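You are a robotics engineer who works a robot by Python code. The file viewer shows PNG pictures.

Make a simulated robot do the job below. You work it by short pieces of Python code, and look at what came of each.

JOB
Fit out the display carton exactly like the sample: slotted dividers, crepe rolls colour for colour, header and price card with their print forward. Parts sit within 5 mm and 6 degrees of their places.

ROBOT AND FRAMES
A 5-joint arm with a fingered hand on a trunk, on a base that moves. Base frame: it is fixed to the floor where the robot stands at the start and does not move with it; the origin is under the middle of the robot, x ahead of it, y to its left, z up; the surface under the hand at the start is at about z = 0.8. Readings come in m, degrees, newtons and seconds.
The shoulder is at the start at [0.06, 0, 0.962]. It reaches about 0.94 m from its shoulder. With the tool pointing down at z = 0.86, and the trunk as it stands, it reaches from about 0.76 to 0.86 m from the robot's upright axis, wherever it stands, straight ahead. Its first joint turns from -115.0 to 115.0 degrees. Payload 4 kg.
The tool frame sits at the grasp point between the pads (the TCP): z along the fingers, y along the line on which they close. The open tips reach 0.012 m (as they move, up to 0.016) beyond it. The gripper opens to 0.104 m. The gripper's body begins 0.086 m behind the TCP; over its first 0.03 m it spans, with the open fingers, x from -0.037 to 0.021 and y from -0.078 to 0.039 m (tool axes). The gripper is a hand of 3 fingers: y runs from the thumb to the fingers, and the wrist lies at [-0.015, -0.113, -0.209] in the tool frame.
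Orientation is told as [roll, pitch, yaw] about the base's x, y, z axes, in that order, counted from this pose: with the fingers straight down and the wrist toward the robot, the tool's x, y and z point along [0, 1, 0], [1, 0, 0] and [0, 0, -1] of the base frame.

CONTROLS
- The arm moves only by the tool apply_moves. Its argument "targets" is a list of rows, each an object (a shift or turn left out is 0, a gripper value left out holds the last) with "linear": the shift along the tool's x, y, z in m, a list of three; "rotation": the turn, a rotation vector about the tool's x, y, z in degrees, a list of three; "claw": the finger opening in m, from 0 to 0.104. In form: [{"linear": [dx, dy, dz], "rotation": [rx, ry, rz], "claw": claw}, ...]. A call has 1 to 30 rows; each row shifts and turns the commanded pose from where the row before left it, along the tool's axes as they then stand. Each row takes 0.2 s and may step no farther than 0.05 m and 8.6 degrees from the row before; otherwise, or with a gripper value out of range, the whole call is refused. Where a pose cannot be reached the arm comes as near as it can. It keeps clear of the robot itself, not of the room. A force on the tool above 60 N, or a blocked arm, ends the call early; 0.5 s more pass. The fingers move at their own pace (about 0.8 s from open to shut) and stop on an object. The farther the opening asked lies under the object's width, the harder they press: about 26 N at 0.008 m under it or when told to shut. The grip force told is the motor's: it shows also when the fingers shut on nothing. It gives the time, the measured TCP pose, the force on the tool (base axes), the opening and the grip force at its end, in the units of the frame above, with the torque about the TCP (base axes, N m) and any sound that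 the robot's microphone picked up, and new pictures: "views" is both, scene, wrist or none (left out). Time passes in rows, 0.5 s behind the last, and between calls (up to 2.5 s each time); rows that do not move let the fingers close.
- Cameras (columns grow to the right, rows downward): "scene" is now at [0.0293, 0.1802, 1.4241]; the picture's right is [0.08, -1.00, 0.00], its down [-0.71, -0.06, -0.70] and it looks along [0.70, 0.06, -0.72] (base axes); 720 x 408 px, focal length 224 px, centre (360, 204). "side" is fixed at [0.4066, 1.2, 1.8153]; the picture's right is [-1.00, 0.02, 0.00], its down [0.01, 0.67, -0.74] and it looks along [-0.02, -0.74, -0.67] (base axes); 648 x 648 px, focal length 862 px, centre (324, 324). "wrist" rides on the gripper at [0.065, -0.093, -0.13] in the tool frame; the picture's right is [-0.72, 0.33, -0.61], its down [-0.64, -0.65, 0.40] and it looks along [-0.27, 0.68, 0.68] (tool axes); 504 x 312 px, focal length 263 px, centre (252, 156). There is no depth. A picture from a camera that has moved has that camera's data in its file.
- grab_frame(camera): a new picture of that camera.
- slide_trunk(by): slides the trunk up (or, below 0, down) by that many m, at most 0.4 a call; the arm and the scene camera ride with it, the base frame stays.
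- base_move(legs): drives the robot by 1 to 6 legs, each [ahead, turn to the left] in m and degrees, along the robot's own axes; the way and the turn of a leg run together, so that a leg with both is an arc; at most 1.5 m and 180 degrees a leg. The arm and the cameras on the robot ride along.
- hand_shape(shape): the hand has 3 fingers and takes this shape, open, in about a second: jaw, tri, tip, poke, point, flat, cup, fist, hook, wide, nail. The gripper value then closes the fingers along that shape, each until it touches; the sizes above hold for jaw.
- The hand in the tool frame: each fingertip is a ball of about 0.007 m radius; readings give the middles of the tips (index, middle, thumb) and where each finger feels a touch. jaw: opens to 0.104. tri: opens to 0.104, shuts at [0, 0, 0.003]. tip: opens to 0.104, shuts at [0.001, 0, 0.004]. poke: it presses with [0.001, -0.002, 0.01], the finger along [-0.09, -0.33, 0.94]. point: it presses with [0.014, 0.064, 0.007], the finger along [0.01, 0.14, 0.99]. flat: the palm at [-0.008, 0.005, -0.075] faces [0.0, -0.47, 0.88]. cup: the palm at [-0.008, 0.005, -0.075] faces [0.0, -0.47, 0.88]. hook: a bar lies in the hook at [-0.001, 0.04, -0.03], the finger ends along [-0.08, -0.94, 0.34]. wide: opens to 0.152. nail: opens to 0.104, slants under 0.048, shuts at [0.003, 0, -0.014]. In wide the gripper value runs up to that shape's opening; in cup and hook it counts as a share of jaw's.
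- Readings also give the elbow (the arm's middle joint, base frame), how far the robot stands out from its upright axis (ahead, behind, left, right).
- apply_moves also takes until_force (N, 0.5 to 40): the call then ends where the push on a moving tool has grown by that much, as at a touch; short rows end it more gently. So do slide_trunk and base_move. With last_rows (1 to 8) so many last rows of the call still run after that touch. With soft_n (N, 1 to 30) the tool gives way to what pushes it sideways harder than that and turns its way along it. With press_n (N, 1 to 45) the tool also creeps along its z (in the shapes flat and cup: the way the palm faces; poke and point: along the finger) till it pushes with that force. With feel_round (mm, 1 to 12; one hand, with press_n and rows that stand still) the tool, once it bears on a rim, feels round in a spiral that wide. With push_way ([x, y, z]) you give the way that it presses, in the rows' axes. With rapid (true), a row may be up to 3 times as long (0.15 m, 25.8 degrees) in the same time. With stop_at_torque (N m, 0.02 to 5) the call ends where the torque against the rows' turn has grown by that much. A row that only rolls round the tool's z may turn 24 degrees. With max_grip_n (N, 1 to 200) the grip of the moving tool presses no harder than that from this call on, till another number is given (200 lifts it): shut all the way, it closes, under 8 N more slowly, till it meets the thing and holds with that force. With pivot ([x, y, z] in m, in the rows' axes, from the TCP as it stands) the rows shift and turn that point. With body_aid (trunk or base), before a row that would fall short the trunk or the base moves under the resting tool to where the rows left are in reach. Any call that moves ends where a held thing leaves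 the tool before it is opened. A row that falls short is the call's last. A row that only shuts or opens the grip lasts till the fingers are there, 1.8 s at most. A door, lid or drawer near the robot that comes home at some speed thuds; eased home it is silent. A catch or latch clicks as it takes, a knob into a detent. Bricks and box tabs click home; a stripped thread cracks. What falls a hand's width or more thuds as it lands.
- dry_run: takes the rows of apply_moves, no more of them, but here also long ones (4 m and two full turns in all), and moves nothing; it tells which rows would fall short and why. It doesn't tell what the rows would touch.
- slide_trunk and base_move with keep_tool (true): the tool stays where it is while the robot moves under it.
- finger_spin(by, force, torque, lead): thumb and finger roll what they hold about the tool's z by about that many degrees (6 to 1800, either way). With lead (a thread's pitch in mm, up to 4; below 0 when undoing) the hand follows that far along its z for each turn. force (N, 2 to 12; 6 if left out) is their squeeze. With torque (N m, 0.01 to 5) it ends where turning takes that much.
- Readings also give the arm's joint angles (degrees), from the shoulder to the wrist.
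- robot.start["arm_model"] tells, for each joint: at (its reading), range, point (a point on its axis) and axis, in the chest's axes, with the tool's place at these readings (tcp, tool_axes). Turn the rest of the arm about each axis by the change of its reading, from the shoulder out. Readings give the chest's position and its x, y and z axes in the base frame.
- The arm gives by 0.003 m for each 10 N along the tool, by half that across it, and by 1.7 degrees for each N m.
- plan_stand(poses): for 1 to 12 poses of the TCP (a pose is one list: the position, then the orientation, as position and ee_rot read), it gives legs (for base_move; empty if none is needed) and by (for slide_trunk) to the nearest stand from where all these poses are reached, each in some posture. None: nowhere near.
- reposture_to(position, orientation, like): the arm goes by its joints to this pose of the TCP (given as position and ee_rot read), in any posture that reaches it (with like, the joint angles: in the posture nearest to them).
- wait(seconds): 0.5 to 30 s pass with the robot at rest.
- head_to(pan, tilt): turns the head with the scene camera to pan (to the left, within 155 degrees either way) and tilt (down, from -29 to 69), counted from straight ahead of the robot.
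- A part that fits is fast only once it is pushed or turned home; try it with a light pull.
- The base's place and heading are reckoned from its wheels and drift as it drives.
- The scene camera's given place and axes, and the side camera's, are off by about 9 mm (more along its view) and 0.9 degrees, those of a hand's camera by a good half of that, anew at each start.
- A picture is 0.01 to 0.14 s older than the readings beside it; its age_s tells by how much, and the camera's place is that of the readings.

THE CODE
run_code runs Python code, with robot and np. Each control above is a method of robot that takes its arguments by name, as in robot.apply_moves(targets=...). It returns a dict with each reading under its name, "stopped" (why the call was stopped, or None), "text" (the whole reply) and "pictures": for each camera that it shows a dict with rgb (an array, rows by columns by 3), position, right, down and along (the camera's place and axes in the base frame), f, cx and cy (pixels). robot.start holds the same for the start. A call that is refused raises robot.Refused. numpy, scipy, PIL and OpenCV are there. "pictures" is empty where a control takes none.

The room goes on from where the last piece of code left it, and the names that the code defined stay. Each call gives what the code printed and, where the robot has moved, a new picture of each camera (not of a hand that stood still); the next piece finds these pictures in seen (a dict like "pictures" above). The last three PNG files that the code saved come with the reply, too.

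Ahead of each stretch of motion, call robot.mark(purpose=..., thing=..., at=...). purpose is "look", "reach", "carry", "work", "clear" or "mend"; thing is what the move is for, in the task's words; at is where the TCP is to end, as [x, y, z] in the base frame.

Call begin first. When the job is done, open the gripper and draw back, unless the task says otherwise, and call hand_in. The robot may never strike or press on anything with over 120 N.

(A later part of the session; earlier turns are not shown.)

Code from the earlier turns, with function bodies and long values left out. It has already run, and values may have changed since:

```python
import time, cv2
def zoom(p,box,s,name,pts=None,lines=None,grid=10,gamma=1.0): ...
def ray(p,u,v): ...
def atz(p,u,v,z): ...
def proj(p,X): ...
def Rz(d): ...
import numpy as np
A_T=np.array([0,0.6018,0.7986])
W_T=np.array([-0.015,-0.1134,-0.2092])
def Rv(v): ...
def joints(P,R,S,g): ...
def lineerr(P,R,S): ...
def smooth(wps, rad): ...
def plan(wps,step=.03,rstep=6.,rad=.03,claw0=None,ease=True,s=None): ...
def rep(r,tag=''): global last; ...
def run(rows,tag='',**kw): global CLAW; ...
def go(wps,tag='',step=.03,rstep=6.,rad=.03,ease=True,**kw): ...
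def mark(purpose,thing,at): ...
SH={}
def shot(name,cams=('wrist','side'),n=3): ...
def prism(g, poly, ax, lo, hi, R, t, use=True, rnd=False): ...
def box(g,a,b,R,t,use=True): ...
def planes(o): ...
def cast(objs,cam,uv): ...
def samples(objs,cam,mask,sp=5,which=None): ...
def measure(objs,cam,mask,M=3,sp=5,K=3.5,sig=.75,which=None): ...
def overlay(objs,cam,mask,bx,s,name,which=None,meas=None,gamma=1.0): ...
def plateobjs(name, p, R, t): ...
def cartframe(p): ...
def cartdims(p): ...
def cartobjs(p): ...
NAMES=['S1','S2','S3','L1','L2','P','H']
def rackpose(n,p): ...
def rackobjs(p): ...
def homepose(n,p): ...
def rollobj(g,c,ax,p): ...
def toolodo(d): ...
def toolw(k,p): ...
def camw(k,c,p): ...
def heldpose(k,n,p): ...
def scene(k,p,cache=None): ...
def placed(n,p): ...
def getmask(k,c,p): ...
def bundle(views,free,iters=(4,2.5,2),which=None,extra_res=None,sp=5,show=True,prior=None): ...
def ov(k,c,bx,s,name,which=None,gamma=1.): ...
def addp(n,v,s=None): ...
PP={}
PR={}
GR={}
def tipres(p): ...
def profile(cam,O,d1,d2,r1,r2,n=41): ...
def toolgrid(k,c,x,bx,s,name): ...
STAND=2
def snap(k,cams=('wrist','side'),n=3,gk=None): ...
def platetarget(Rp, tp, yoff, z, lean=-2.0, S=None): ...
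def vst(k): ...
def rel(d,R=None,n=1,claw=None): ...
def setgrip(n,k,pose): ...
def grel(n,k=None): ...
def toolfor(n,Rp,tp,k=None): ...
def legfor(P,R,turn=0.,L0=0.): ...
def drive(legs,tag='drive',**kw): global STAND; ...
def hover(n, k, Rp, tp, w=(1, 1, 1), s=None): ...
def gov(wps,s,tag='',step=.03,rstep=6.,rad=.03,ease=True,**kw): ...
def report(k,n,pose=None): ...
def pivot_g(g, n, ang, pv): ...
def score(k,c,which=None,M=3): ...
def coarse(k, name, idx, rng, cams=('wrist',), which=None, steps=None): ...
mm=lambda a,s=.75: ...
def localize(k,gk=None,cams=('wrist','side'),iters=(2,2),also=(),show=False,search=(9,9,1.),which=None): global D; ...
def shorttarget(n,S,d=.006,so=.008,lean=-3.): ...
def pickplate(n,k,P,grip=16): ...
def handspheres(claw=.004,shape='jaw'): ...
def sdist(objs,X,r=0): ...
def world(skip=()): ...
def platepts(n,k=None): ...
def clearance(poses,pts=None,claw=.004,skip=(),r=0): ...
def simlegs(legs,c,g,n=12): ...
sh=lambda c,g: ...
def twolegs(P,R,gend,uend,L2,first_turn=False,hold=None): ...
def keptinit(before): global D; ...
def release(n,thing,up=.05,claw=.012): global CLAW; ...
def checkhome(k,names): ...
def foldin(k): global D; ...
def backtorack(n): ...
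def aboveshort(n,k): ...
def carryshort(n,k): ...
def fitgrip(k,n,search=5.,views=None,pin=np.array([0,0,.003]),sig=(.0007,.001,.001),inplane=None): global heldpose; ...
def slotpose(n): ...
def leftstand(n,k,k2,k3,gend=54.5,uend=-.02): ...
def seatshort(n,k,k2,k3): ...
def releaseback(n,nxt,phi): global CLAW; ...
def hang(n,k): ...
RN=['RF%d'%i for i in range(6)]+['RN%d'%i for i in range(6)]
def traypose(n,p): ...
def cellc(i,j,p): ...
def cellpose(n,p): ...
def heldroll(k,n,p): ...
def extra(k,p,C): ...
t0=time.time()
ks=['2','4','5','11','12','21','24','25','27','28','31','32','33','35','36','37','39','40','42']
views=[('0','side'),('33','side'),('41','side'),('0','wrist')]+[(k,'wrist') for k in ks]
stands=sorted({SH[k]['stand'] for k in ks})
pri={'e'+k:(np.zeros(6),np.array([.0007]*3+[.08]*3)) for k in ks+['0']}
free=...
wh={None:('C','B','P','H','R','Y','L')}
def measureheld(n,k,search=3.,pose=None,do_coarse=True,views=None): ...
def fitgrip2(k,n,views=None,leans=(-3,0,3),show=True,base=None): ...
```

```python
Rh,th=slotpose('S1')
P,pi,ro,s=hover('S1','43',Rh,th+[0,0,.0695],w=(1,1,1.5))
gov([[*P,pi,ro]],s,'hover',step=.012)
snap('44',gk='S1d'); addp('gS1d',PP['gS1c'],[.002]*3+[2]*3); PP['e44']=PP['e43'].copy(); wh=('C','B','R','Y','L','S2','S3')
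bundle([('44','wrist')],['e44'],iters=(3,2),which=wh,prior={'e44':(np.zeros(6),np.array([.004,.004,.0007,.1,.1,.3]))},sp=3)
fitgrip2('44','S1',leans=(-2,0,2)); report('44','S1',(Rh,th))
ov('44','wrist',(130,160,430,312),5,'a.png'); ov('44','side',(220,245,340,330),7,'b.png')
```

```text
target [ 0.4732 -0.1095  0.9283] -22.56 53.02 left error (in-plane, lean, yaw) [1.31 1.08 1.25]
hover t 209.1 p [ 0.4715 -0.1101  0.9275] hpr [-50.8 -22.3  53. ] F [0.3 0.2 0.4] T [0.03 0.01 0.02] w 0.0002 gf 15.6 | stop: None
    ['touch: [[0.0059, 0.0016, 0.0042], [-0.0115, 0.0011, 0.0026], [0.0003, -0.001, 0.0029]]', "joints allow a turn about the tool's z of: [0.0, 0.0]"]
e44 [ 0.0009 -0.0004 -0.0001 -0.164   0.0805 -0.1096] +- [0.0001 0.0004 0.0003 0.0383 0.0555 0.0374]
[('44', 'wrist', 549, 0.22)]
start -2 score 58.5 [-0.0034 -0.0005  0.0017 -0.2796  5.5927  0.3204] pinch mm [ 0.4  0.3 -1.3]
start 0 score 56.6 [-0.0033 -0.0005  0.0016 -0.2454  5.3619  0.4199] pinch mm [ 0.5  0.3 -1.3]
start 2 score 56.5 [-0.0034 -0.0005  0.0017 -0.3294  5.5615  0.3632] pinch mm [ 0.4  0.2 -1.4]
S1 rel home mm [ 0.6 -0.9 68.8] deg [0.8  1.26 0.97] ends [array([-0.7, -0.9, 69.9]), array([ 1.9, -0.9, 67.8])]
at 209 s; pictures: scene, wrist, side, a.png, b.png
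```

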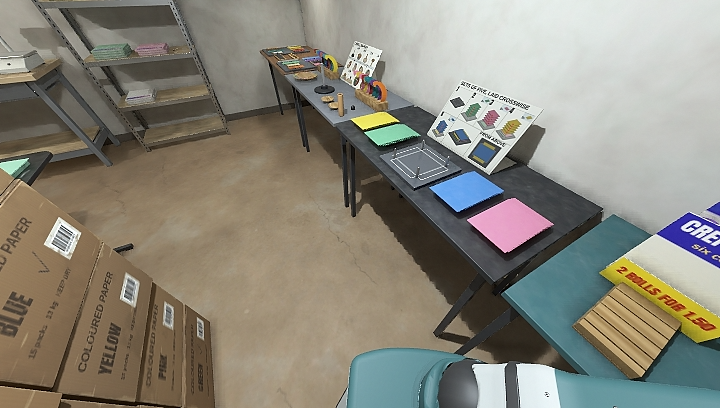

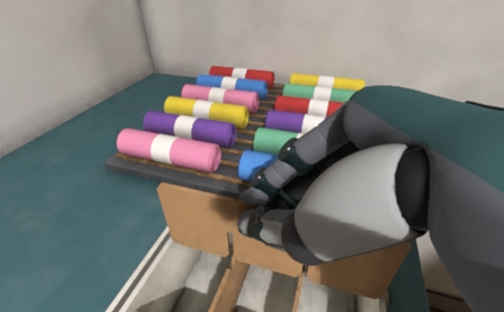

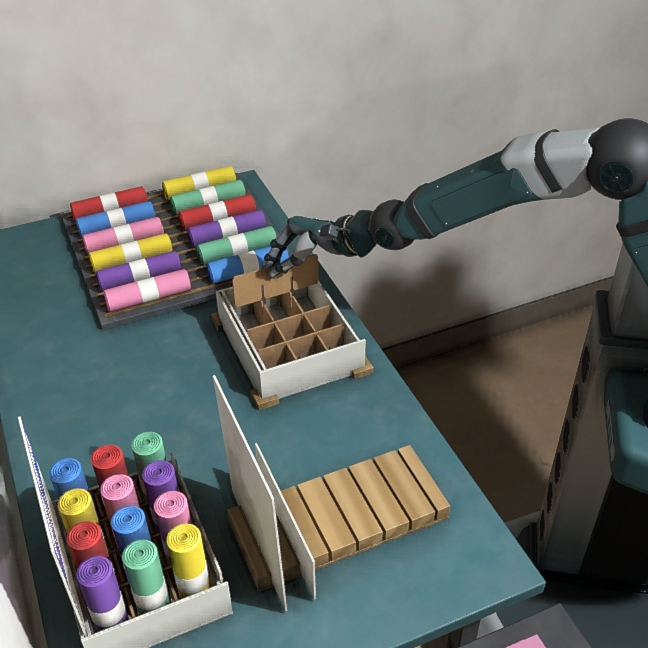

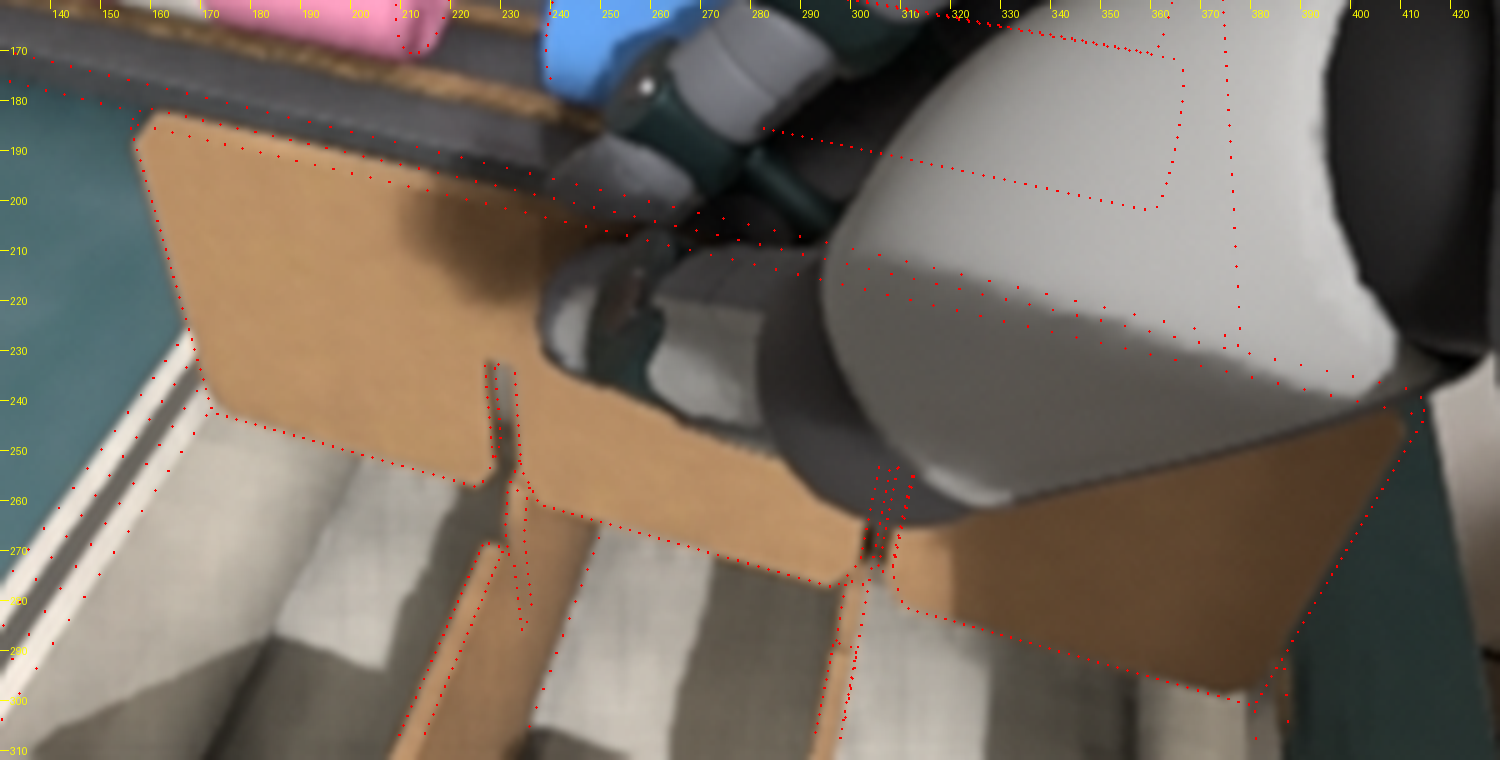

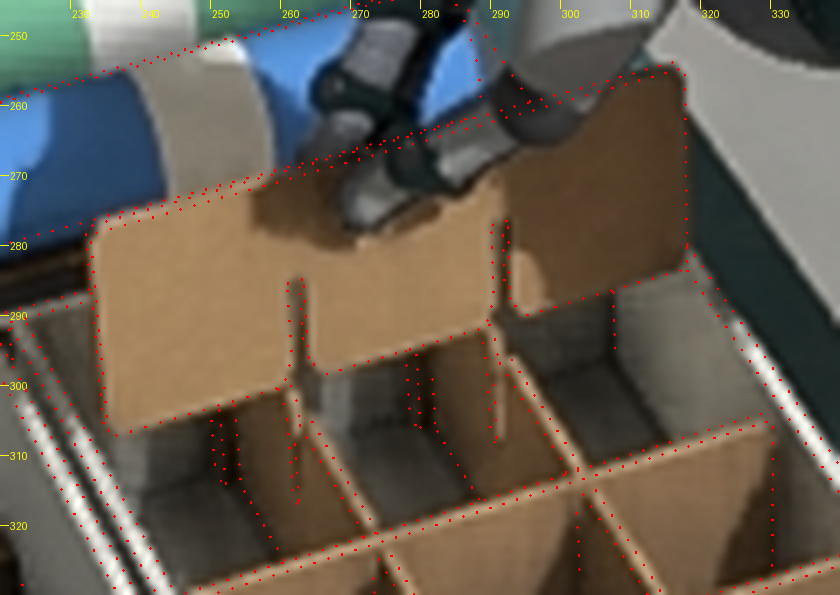

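```python
Rp,tp=heldpose('44','S1',PP); d=th-tp; Pw,Rw=toolw('44',PP); print(d)
run(rel([d[0]+.0003,d[1]+.0003,-.002],Rw,1)+rel([0,0,d[2]+.002-.001],Rw,14),'insert',until_force=4)
snap('45',gk='S1d'); PP['e45']=PP['e44'].copy()
bundle([('45','wrist')],['e45'],iters=(3,2),which=wh,prior={'e45':(np.zeros(6),np.array([.004,.004,.001,.1,.1,.3]))},sp=3,show=False); report('45','S1',(Rh,th))
ov('45','wrist',(100,120,430,312),4,'a.png')
```

```text
[ 0.0009  0.0006 -0.0688]
insert t 212.6 p [ 0.4738 -0.1089  0.8602] hpr [-50.6 -22.6  53.2] F [0.  1.4 3.2] T [-0.01  0.02  0.01] w 0.0002 gf 16.3 | stop: None
    ['touch: [[0.0058, 0.0024, 0.0038], [-0.0118, 0.0012, 0.0034], [0.0002, -0.0001, 0.0029]]', "joints allow a turn about the tool's z of: [0.0, 0.0]"]
[('45', 'wrist', 904, 0.28)]
S1 rel home mm [-2.3 -0.1  2.2] deg [0.97 1.43 1.19] ends [array([-3.9, -0.2,  3.5]), array([-0.7, -0.1,  0.9])]
at 213 s; pictures: scene, wrist, side, a.png
```

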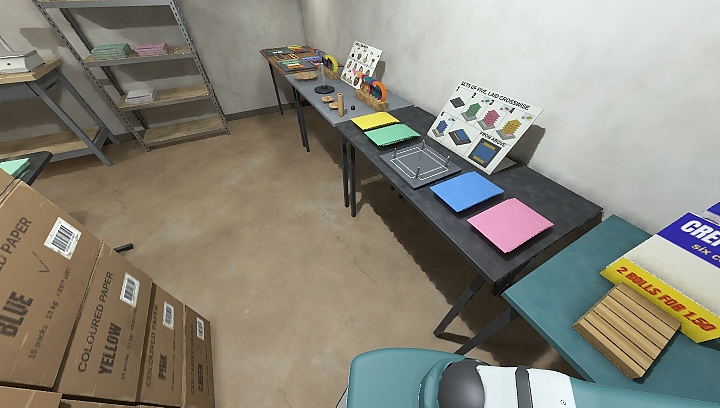

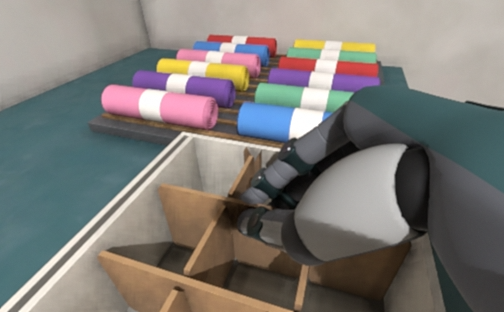

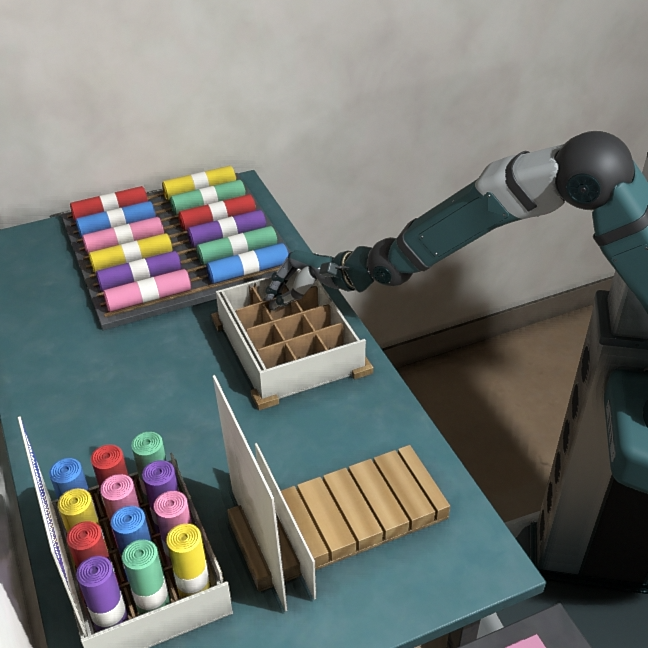

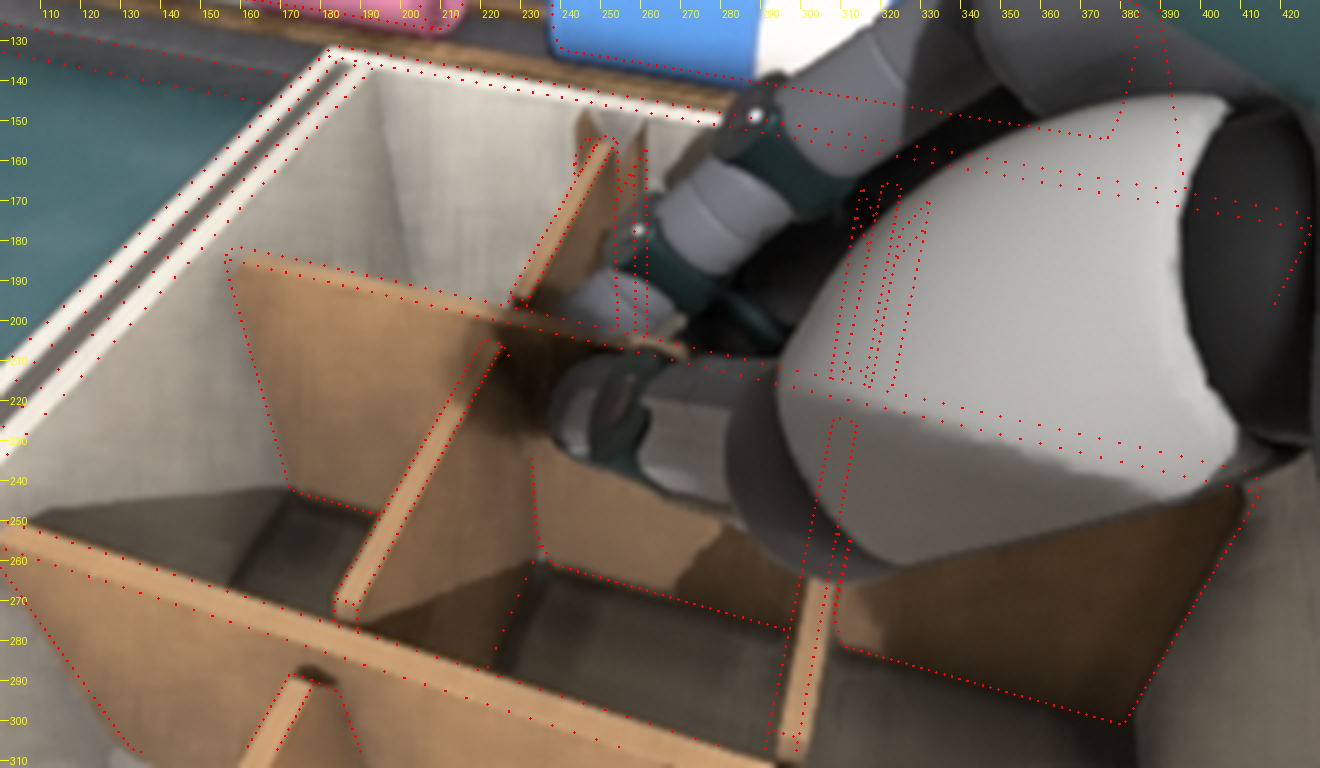

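```python
release('S1','short slotted divider',up=.055); snap('46'); PP['e46']=PP['e45'].copy()
for n in ('S1','S2','S3'): PP['h'+n]=np.array([-.0005,0,0,0,0,1.]); PR['h'+n]=(np.zeros(6),np.array([.0015,.002,.003,1,1,1.5]))
bundle([('46','wrist'),('46','side'),('45','side')][:2],['e46','hS1','hS2','hS3','hL1','hL2'],iters=(2.5,2),sp=3,prior={'e46':(np.zeros(6),np.array([.003,.003,.001,.1,.1,.3]))})
ov('46','wrist',(80,10,430,312),4,'a.png'); ov('46','side',(210,255,380,400),6,'b.png')
cs=camw('41','side',PP); print([atz(cs,*uv,.8) for uv in [(254,170),(238,174),(55,214),(0,223)]])
zoom(SH['41']['side'],(0,150,270,250),5,'c.png')
```

```text
release t 214.9 p [ 0.4737 -0.1104  0.9152] hpr [-50.6 -22.4  53.1] F [-0.3 -0.3  0.1] T [ 0.01 -0.01  0.  ] w 0.0096 gf 0.1 | stop: None
    ["joints allow a turn about the tool's z of: [0.0, 0.0]"]
e46 [-0.0001 -0.0001 -0.0003 -0.0224  0.0312 -0.0845] +- [0.0002 0.0003 0.0003 0.0406 0.0518 0.0346]
hS1 [-0.0003  0.0004  0.0002 -0.2778  0.6246  1.136 ] +- [0.0005 0.0005 0.0008 0.7288 0.3018 0.5123]
hS2 [ 0.0003  0.0004  0.0007 -0.4648  0.1408  0.8657] +- [0.0013 0.0015 0.0015 0.8304 0.9422 0.8624]
hS3 [ 0.0001  0.0001  0.0006 -0.2249  0.0286  0.847 ] +- [0.001  0.001  0.0009 0.691  0.8593 0.6996]
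hL1 [ 0.0001  0.0011  0.0011 -0.0209  0.2842  0.0556] +- [0.0005 0.0007 0.0004 0.2785 0.4999 0.1871]
hL2 [ 0.     -0.0001  0.0007 -0.0089  0.0813  0.0581] +- [0.0005 0.002  0.0007 0.2884 0.5328 0.2146]
[('46', 'wrist', 707, 0.19), ('46', 'side', 2084, 0.14)]
[array([ 0.3256, -0.6108,  0.8   ]), array([ 0.3632, -0.61  ,  0.8   ]), array([ 0.7586, -0.6226,  0.8   ]), array([ 0.8671, -0.637 ,  0.8   ])]
at 215 s; pictures: scene, wrist, side, a.png, b.png, c.png
```

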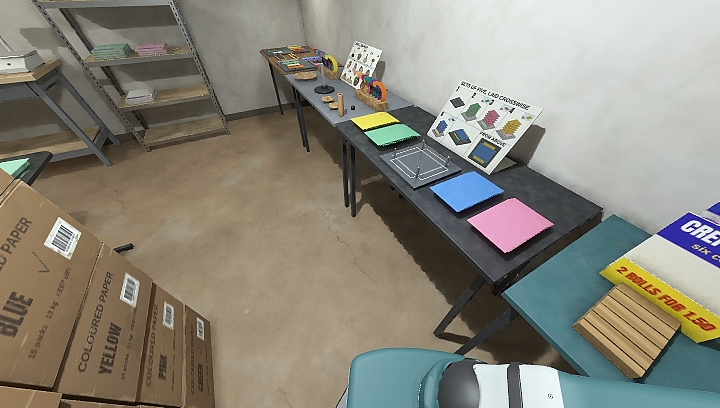

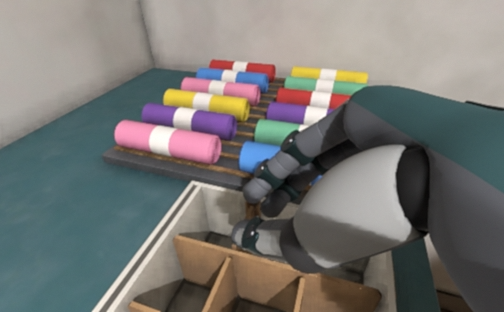

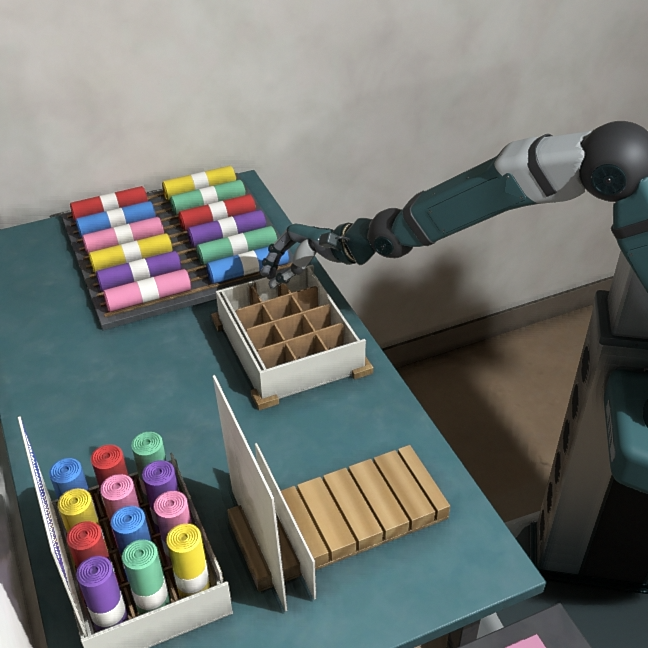

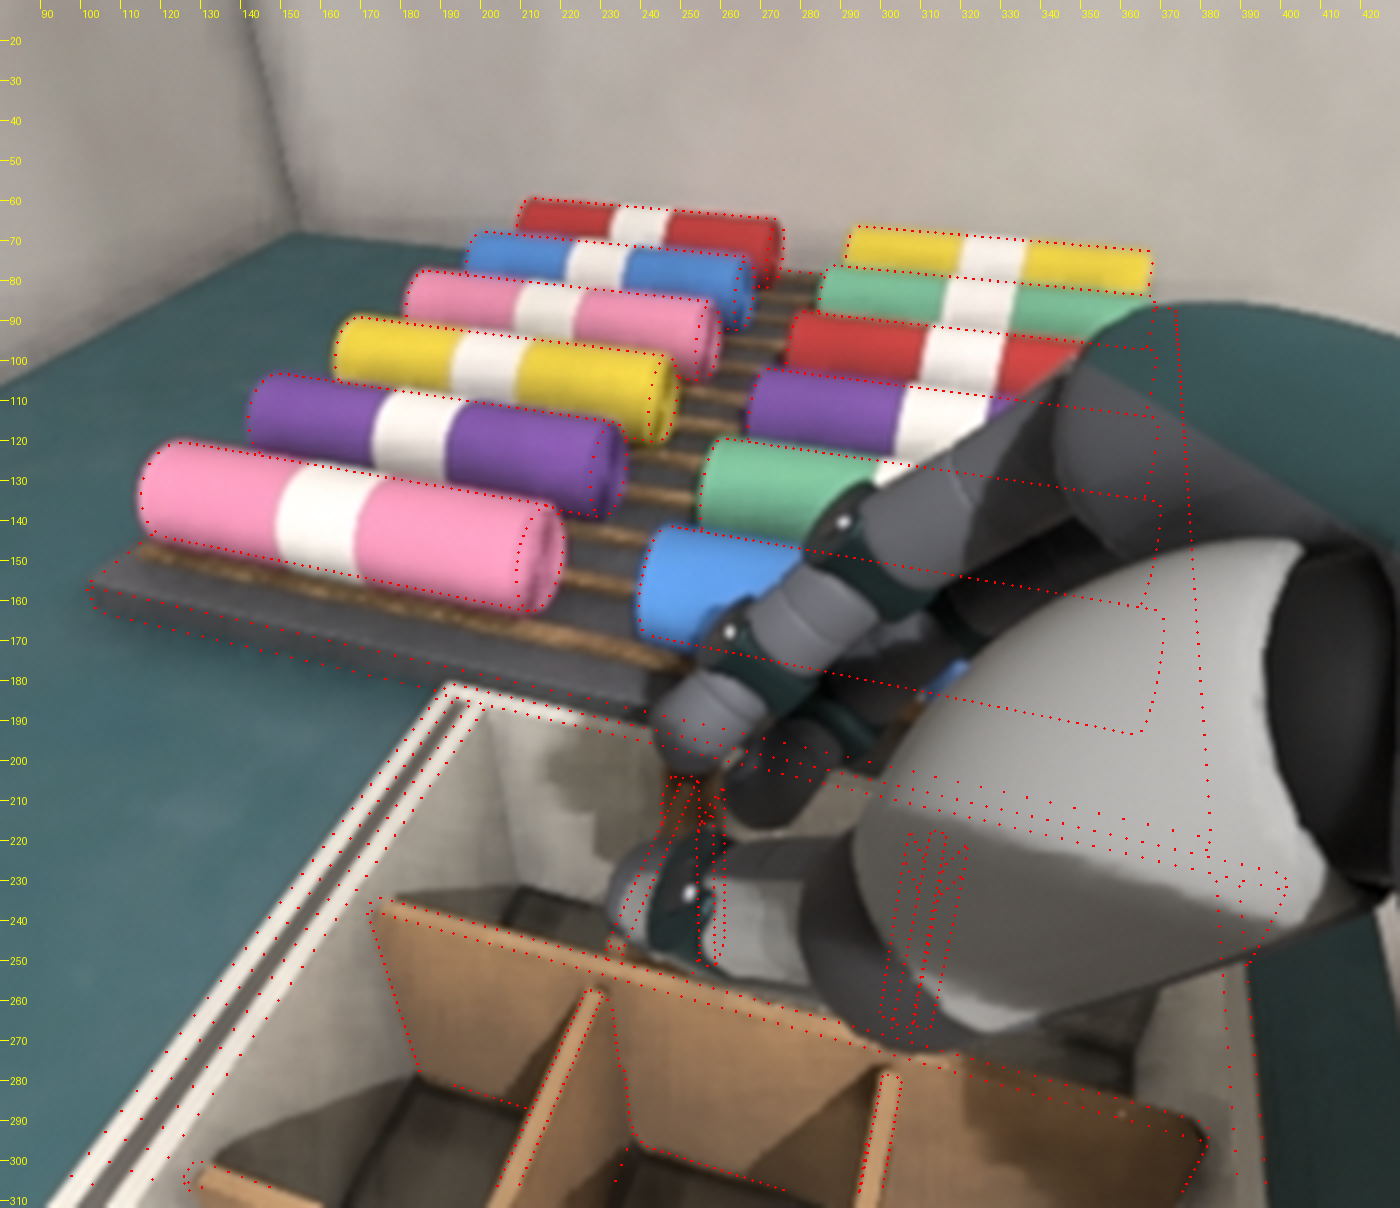

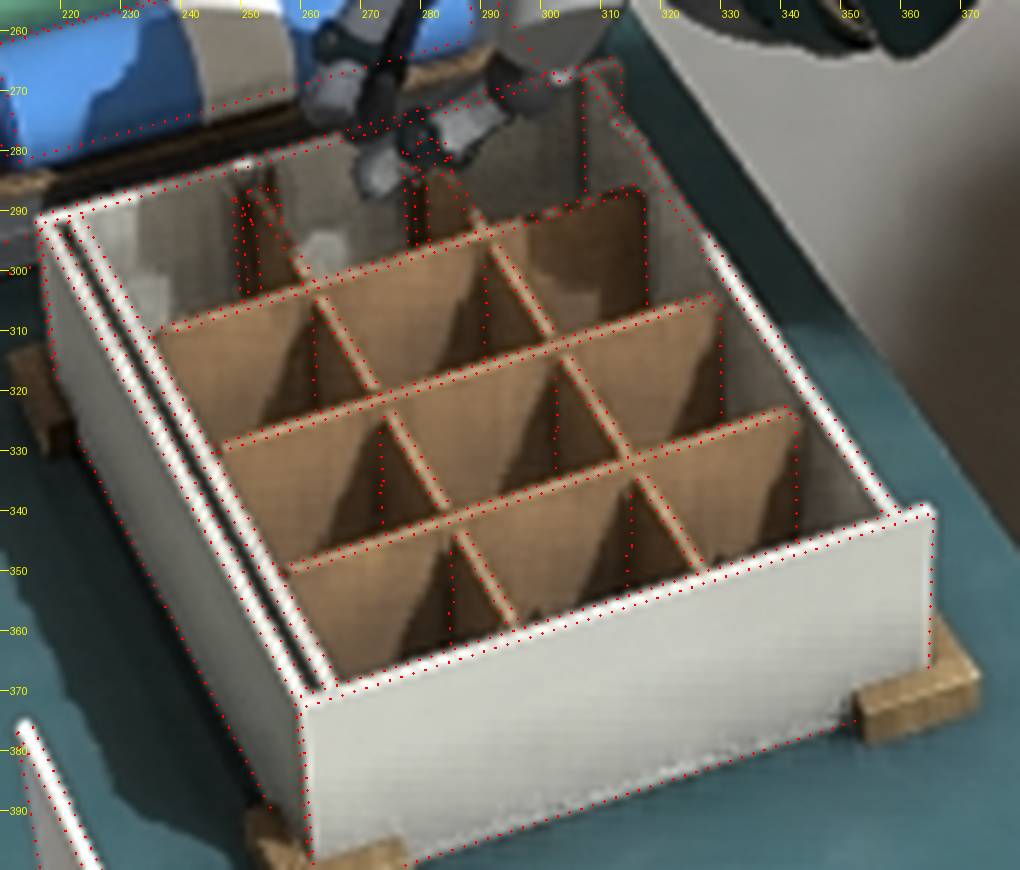

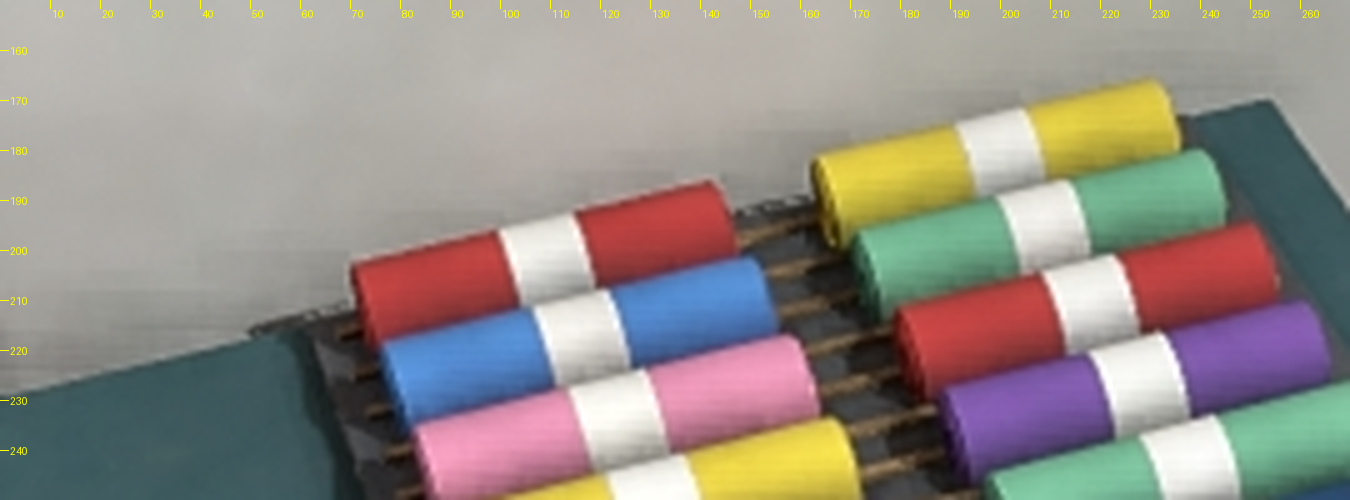

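```python
cs=camw('46','side',PP); L=[]
for v,c in ((-.62,(255,0,0)),(-.66,(0,255,0)),(-.70,(0,255,255))): L.append((proj(cs,[.4,v,0]),proj(cs,[-.3,v,0]),c))
zoom(SH['37']['side'],(370,260,648,390),4,'a.png',lines=L,gamma=.6)
def vplane(cam,a,b):
    o,d1=ray(cam,*a); _,d2=ray(cam,*b); d=(d1/np.linalg.norm(d1[:2])+d2/np.linalg.norm(d2[:2]))[:2]/2; return o[:2],d
obs=[vplane(camw('46','wrist',PP),(143,15),(153,58)),vplane(camw('37','wrist',PP),(171.5,22),(175.5,42)),vplane(camw('0','scene',PP),(499,2),(461,125))]
A=np.array([[-d[1],d[0]] for o,d in obs]); b=np.array([-d[1]*o[0]+d[0]*o[1] for o,d in obs]); X=np.linalg.lstsq(A,b,rcond=None)[0]; print(X,A@X-b,obs)
print(atz(camw('46','wrist',PP),153,68,.8))
```

```text
[ 0.9879 -0.6822] [ 0.0006 -0.0004 -0.0002] [(array([ 0.4396, -0.0089]), array([ 0.631 , -0.7758])), (array([0.4482, 0.0942]), array([ 0.5711, -0.8209])), (array([0.091 , 0.1563]), array([ 0.7306, -0.6828]))]
[ 0.9398 -0.613   0.8   ]
at 215 s; pictures: a.png
```

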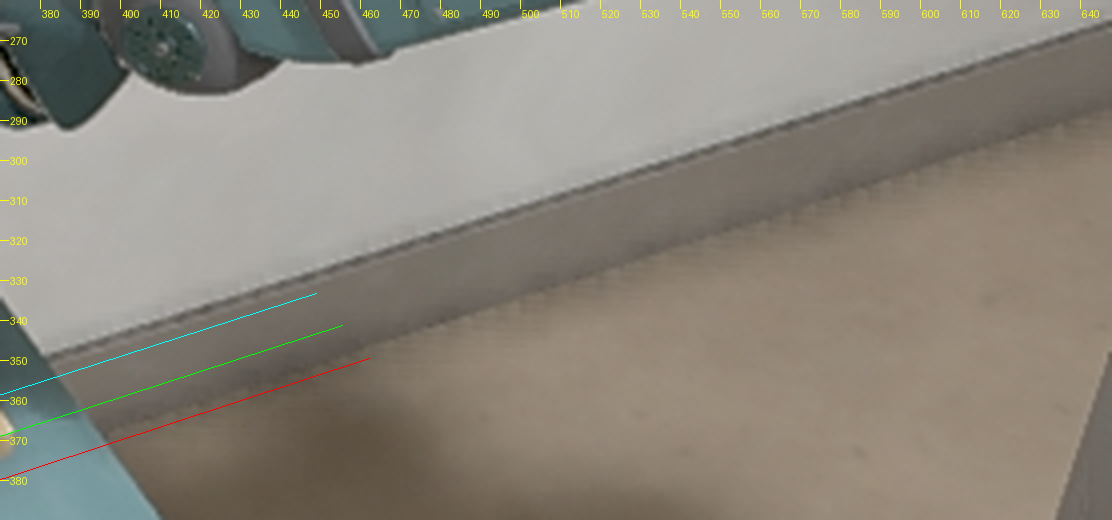

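```python
WALL=-.645
ex0=extra
addp('samp',[.812,.269,.5],[.01,.01,2]); addp('sz',.004,.004)
def extra(k,p,C):
    o=ex0(k,p,C)
    if SH[k].get('samp'):
        R=Rz(p['samp'][2]); t=np.array([p['samp'][0],p['samp'][1],p['z0']+p['sz']+p['hr']/2])
        o=o+[rollobj('Q%d%d'%(i,j),t+R@[(i-1)*p['pitch'],(1.5-j)*p['pitch'],0],[0,0,1],p) for i in range(3) for j in range(4)]+[box('W',[-.09,-.108,-.08],[.09,.108,-.008],R,t,False)]
    return o
SH['0']['samp']=True; rr0=PP['rr']; hr0=PP['hr']; PP['rr']=.0195
bundle([('0','side'),('0','wrist')],['samp','rr','sz'],iters=(4,3,2),which='Q',sp=4); rr1=PP['rr']
ov('0','side',(40,425,220,635),4,'a.png',which='Q')
SH['0']['samp']=False
ov('45','wrist',(85,60,260,150),8,'b.png',which=('R','Y'))
cs,cw=camw('0','side',PP),camw('0','wrist',PP); P,R=toolw('0',PP)
def onx(cam,uv,x,P,R):
    o,d=ray(cam,*uv); o=(o-P)@R; d=d@R; return o+d*(x-o[0])/d[0]
for n,uv,x in [('iPIP',(418,345),.0105),('iDIP',(378,505),.008),('mPIP',(205,305),-.017),('mDIP',(222,470),-.014),('tIP',(1065,115),.001)]: print('open',n,onx(cs,np.array(uv)/10+(130,320),x,P,R))
cs=camw('26','side',PP); P,R=toolw('26',PP)
for n,uv,x in [('iPIP',(245,318),.0145),('iDIP',(302,414),.012),('mPIP',(155,337),-.013),('mDIP',(240,432),-.012),('tIP',(420,342),.006),('tMCP',(430,185),.0),('iMCP',(172,115),.009),('itip',(335,462),.006),('ttip',(390,437),0)]: print('shut',n,onx(cs,np.array(uv)/6+(310,380),x,P,R))
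```

```text
samp [0.813  0.2697 0.498 ] +- [0.0001 0.0001 0.0614]
rr 0.0201 +- 0.0001
sz 0.0036 +- 0.0001
[('0', 'side', 350, 0.22), ('0', 'wrist', 207, 0.23)]
open iPIP [ 0.0105  0.0451 -0.0347]
open iDIP [ 0.008   0.0534 -0.009 ]
open mPIP [-0.017   0.0618 -0.0304]
open mDIP [-0.014   0.0651 -0.0049]
open tIP [ 0.001  -0.0554 -0.0128]
shut iPIP [ 0.0145  0.0242 -0.0339]
shut iDIP [ 0.012   0.0153 -0.0098]
shut mPIP [-0.013   0.0365 -0.0289]
shut mDIP [-0.012   0.0224 -0.0036]
shut tIP [ 0.006  -0.0163 -0.0163]
shut tMCP [ 0.     -0.028  -0.0478]
shut iMCP [ 0.009   0.0291 -0.0792]
shut itip [0.006  0.0083 0.0039]
shut ttip [ 0.     -0.0072  0.0036]
at 215 s; pictures: a.png, b.png
```

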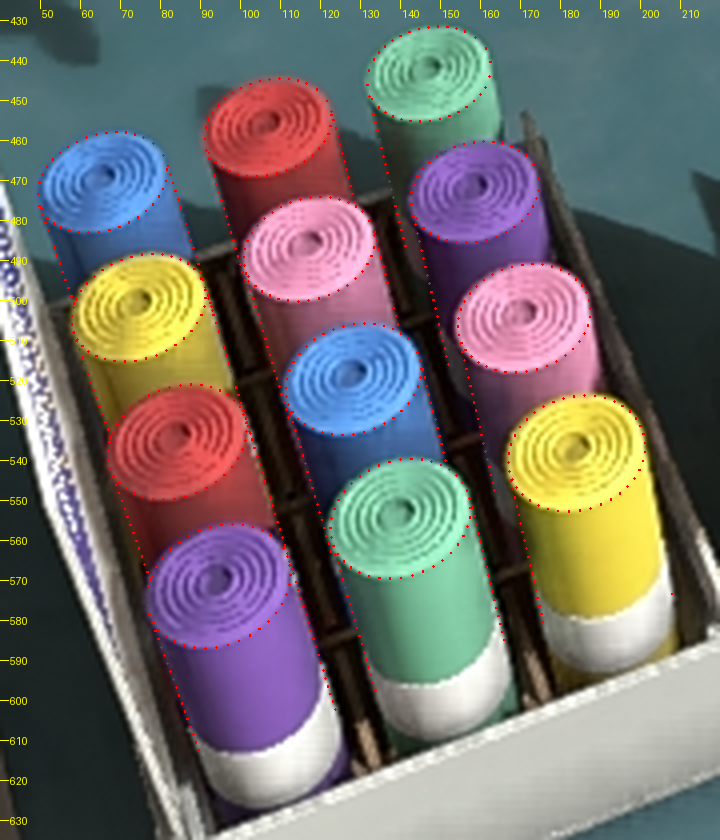

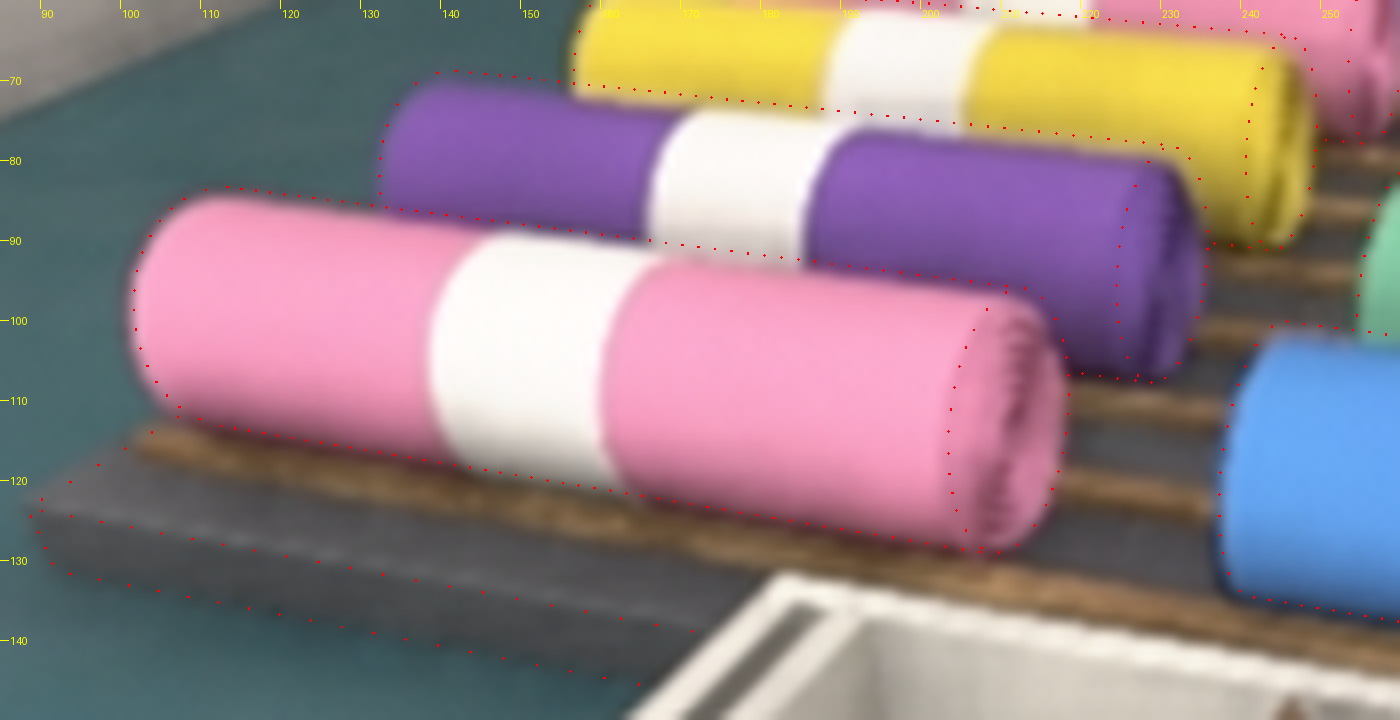

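```python
PP['rr']=.020; PP['trp'][2]=.033
tv=[('41','side'),('28','wrist'),('31','wrist'),('37','wrist'),('46','wrist'),('45','wrist'),('43','wrist')]
bundle(tv,['tray','trp','hr','tb','e45','e43'],iters=(2.5,2),which=('R','Y','C'),sp=6,prior={'e45':(np.zeros(6),np.array([.002,.002,.001,.1,.1,.2])),'e43':(np.zeros(6),np.array([.002,.002,.001,.1,.1,.2]))})
def handspheres(claw=.004):
    I=lambda a,b,c:np.interp(claw,[.002,.02,.104],[a,b,c])/1e3; S=[]
    def seg(a,b,ra,rb,n=4):
        for f in np.linspace(0,1,n): S.append((*(np.array(a)+(np.array(b)-a)*f),ra+(rb-ra)*f))
    for tip,dip,pip,mcp in (((.006,I(8,17.2,59),.004),(.008,I(16.5,24,56),-.009),(.0105,I(26.5,33.5,48),-.032),(.009,.028,-.076)),((-.011,I(8,17.2,59),.0035),(-.014,I(22.5,29,66),-.005),(-.017,I(36.5,43.5,65),-.029),(-.014,.032,-.076))):
        seg(tip,dip,.007,.0075,3); seg(dip,pip,.0075,.0085); seg(pip,mcp,.0085,.011)
    a,b,c=(0,-I(8.5,18,60),.003),(.001,-I(17.5,26,57),-.016),(0,-I(29,35.6,52),-.046)
    seg(a,b,.007,.0085); seg(b,c,.0085,.012); seg(c,(0,-.035,-.09),.014,.018)
    seg((-.002,.012,-.088),(-.005,-.05,-.135),.026,.035); seg((-.005,-.06,-.145),W_T,.045,.048); seg((0,-.06,-.15),(.068,-.1,-.138),.012,.024)
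    return np.array(S)
def cyldist(X,r,c,ax,R=.02,h=None):
    h=PP['hr']/2 if h is None else h; d=X-c; a=d@ax; q=np.linalg.norm(d-a[...,None]*ax,axis=-1)-R; a=np.abs(a)-h
    return np.where((q>0)&(a>0),np.hypot(q,a),np.maximum(q,a))-r
def boxdist(X,r,a,b):
    d=np.maximum(np.array(a)-X,X-np.array(b)); return np.linalg.norm(np.maximum(d,0),axis=-1)+np.minimum(d.max(-1),0)-r
def gripgeo(al):
    c,s=np.cos(np.radians(al)),np.sin(np.radians(al)); return .0065+.011*c-.0035*s,(.00675*c+.0025*s)/2,c,s
def rollgrip(E,r,m,al):
    dg,m0,c,s=gripgeo(al); y=np.cross(m,r); return E+dg*r-m0*m,np.c_[r*c-m*s,y,r*s+m*c]
def pickpose(n,al,be):
    c,r=traypose(n,PP); v=np.cross([0,0,1],r); b=np.radians(be); return rollgrip(c-r*PP['hr']/2,r,np.array([0,0,-1])*np.cos(b)+v*np.sin(b),al)
def placepose(ij,al,md,h=0): return rollgrip(cellc(*ij,PP)+[0,0,PP['hr']+h],np.array([0,0,-1.]),Rz(md)@[1,0,0],al)
def armspheres(P,R,S):
    J=joints(P,R,S,45); W=P+R@W_T
    if np.isnan(J[1]): return J,None
    d=(W-S)*[1,1,0]; d/=np.linalg.norm(d); a=np.radians(J[1]+6.29); El=S+.3414*(d*np.sin(a)+np.array([0,0,np.cos(a)]))
    return J,np.array([[*(W+(El-W)*f),.05] for f in np.linspace(0,1,8)])
CELLS=[(i,j) for i in range(3) for j in range(4)]
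WANT=dict(zip(CELLS,['yellow','pink','purple','green','green','blue','pink','red','purple','red','yellow','blue']))
CC=[cellc(*ij,PP)+[0,0,PP['hr']/2] for ij in CELLS]; TC=[traypose(n,PP) for n in RN]; EZ=np.array([0,0,1.])
HS=handspheres(.047)
def trayfixed(X,r):
    t=PP['tray']; z=PP['z0']+PP['tb'][3]; d=min(boxdist(X,r,[t[0]-.19,t[1]-.34,.7],[t[0]+.19,t[1]+.036,z]).min(),(X[:,2]-r-.8)[X[:,0]>.3].min(),(X[:,1]-r-WALL).min(),boxdist(X,r,[.375,-.166,.7],[.558,.053,.871]).min())
    for k in range(6):
        for s in (1,-1): d=min(d,cyldist(X,r,np.array([t[0],t[1]-k*PP['trp'][0]+s*.0155,z+.0025]),np.array([1.,0,0]),.003,.18).min())
    return d
for al in (25,35,45,55,65):
    for be in (-25,-15,0,4,8,12):
        P,R=pickpose('RN3',al,be); X=P+HS[:,:3]@R.T; a=R@A_T; XX=np.vstack([X+[0,0,z] for z in (0,.005,.01,.02)]); rr=np.tile(HS[:,3],4)
        print('(%d,%d: hd %.0f fix %.1f L %.1f R %.1f)'%(al,be,np.degrees(np.arctan2(a[1],a[0])),trayfixed(X,HS[:,3])*1e3,cyldist(XX,rr,*TC[8]).min()*1e3,cyldist(XX,rr,*TC[10]).min()*1e3),end=' ')
    print()
```

```text
tray [ 0.5602 -0.2609 -0.2703] +- [0.0001 0.0002 0.0317]
trp [0.0597 0.0947 0.0333] +- [0.0001 0.0001 0.0001]
hr 0.1472 +- 0.0001
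tb [ 0.1891  0.0358 -0.3348  0.0132] +- [0.0005 0.0005 0.0018 0.0005]
e45 [ 0.0002 -0.0006  0.0004 -0.0388  0.0442 -0.0672] +- [0.0003 0.0004 0.0003 0.0384 0.0476 0.0395]
e43 [ 0.0005 -0.      0.     -0.0178  0.0595  0.0297] +- [0.0002 0.0005 0.0004 0.0551 0.0675 0.0439]
[('41', 'side', 562, 0.27), ('28', 'wrist', 357, 0.21), ('31', 'wrist', 474, 0.19), ('37', 'wrist', 373, 0.19), ('46', 'wrist', 419, 0.19), ('45', 'wrist', 501, 0.18), ('43', 'wrist', 341, 0.19)]
(25,-25: hd -69 fix 0.6 L -13.0 R 3.0) (25,-15: hd -67 fix 5.8 L -6.6 R -3.1) (25,0: hd -61 fix 8.7 L 0.1 R -7.7) (25,4: hd -59 fix 6.7 L 1.3 R -7.7) (25,8: hd -56 fix 4.2 L 2.1 R -7.7) (25,12: hd -53 fix 1.6 L 3.0 R -7.7) 
(35,-25: hd -61 fix 0.7 L -8.8 R 0.6) (35,-15: hd -59 fix 5.9 L -7.2 R -4.8) (35,0: hd -53 fix 7.0 L -0.1 R -6.7) (35,4: hd -51 fix 4.4 L 1.1 R -6.7) (35,8: hd -48 fix 1.8 L 2.2 R -6.7) (35,12: hd -45 fix -0.4 L 3.1 R -6.7) 
(45,-25: hd -55 fix 0.8 L -7.8 R -1.5) (45,-15: hd -52 fix 6.1 L -6.8 R -5.7) (45,0: hd -47 fix 4.6 L -0.6 R -5.9) (45,4: hd -45 fix 2.0 L 0.9 R -5.9) (45,8: hd -43 fix -0.4 L 2.2 R -5.9) (45,12: hd -40 fix -2.2 L 3.2 R -5.8) 
(55,-25: hd -49 fix 0.9 L -5.4 R -3.2) (55,-15: hd -47 fix 6.1 L -5.3 R -5.3) (55,0: hd -43 fix 2.2 L -1.2 R -5.3) (55,4: hd -41 fix -0.3 L 0.4 R -5.3) (55,8: hd -39 fix -2.2 L 1.9 R -5.3) (55,12: hd -37 fix -3.8 L 3.2 R -5.0) 
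(65,-25: hd -44 fix 1.0 L -2.5 R -4.5) (65,-15: hd -43 fix 6.2 L -3.3 R -5.0) (65,0: hd -40 fix -0.1 L -1.7 R -5.0) (65,4: hd -39 fix -2.2 L -0.4 R -5.0) (65,8: hd -37 fix -4.5 L 1.2 R -4.9) (65,12: hd -36 fix -6.5 L 2.9 R -4.5)
at 215 s; pictures: none, as the robot has not moved
```

```python
def gripgeo(al):
    c,s=np.cos(np.radians(al)),np.sin(np.radians(al)); return .0065+.011*c-.0035*s,(.00675*c+.0025*s)/2+.0015,c,s
t0=time.time(); ZS=1.04; HS=handspheres(.046); HP=handspheres(.0445)
ALS=np.arange(25,61,2.5); BES=np.arange(-20,16.1,1.)
# pick table: roll, alpha, beta -> pose, tray rolls that must be gone, cells that must be empty (hand only)
PT={}
for ri,n in enumerate(RN):
    for al in ALS:
        L=[]
        for be in BES:
            P,R=pickpose(n,al,be); P=P+R[:,1]*.0005; X=P+HS[:,:3]@R.T; fx=trayfixed(X,HS[:,3])
            if fx<.001: continue
            XX=np.vstack([X+[0,0,z] for z in (0,.006,.012)]); rr=np.tile(HS[:,3],3)
            mt=sum(1<<k for k in range(12) if k!=ri and cyldist(XX,rr,*TC[k]).min()<(.0015 if abs(k-ri)==1 else .006))
            mc=sum(1<<k for k in range(12) if cyldist(X,HS[:,3],CC[k],EZ).min()<.012)
            L.append((be,P,R,mt,mc))
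        PT[ri,al]=L
MDS=np.arange(-130,31,2.); HH=(0,.005,.010,.015,.02); PL={}
for al in ALS:
    for ci,ij in enumerate(CELLS):
        T=[]
        for md in MDS:
            P,R=placepose(ij,al,md); X=P+HP[:,:3]@R.T; ms=[]
            dd=np.array([[cyldist(X+[0,0,h],HP[:,3],CC[k],EZ).min() if k!=ci else 1 for k in range(12)] for h in HH])
            T.append((P,R,[sum(1<<k for k in range(12) if d[k]<.0015) for d in dd]))
        PL[al,ci]=T
print(time.time()-t0)
STS=[np.array([u,v,ZS]) for u in np.arange(-.17,.111,.02) for v in np.arange(-.23,.42,.02)]
STS=[S for S in STS if min(np.hypot(*(S[:2]-.042-l)) for l in ((.39,.446),(.39,-.55)))>.42]
def okj(J): return (not np.isnan(J[1])) and J[1]>-13 and 28<J[2]<142 and abs(J[3])<108 and abs(J[4])<165
PICK={};PLACE={}
for si,S in enumerate(STS):
    for (ri,al),L in PT.items():
        if not L: continue
        e=np.array([lineerr(P,R,S) for _,P,R,_,_ in L]); k=np.where((e[:-1]*e[1:]<=0)&(np.diff([l[0] for l in L])<1.5))[0]
        if not len(k): continue
        k=k[0]; be,P,R,mt,mc=L[k]; mt|=L[k+1][3]; mc|=L[k+1][4]; J,A=armspheres(P,R,S)
        if not okj(J): continue
        mc|=sum(1<<c for c in range(12) if cyldist(A[:,:3],A[:,3],CC[c],EZ).min()<.012)
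        if boxdist(A[:,:3],A[:,3],[.375,-.166,.7],[.558,.053,.871]).min()<.012: continue
        PICK.setdefault((si,ri),[]).append((al,be+.5,mt,mc))
for (al,ci),T in PL.items():
    Ws=np.array([P+R@W_T for P,R,_ in T]); As=np.array([R@A_T for P,R,_ in T]); As=As[:,:2]/np.linalg.norm(As[:,:2],axis=1)[:,None]
    for si,S in enumerate(STS):
        d=(Ws-S)[:,:2]; d/=np.linalg.norm(d,axis=1)[:,None]; cs_=(d*As).sum(1); k=cs_.argmax()
        if cs_[k]<.999: continue
        P,R,ms=T[k]
        if okj(joints(P,R,S,45)) and okj(joints(P+[0,0,.10],R,S,45)): PLACE[si,al,ci]=(MDS[k],ms)
print(time.time()-t0,len(STS),len(PICK),len(PLACE))
```

```text
44.06567049026489
135.06485176086426 461 2347 60406
at 215 s; pictures: none, as the robot has not moved
```

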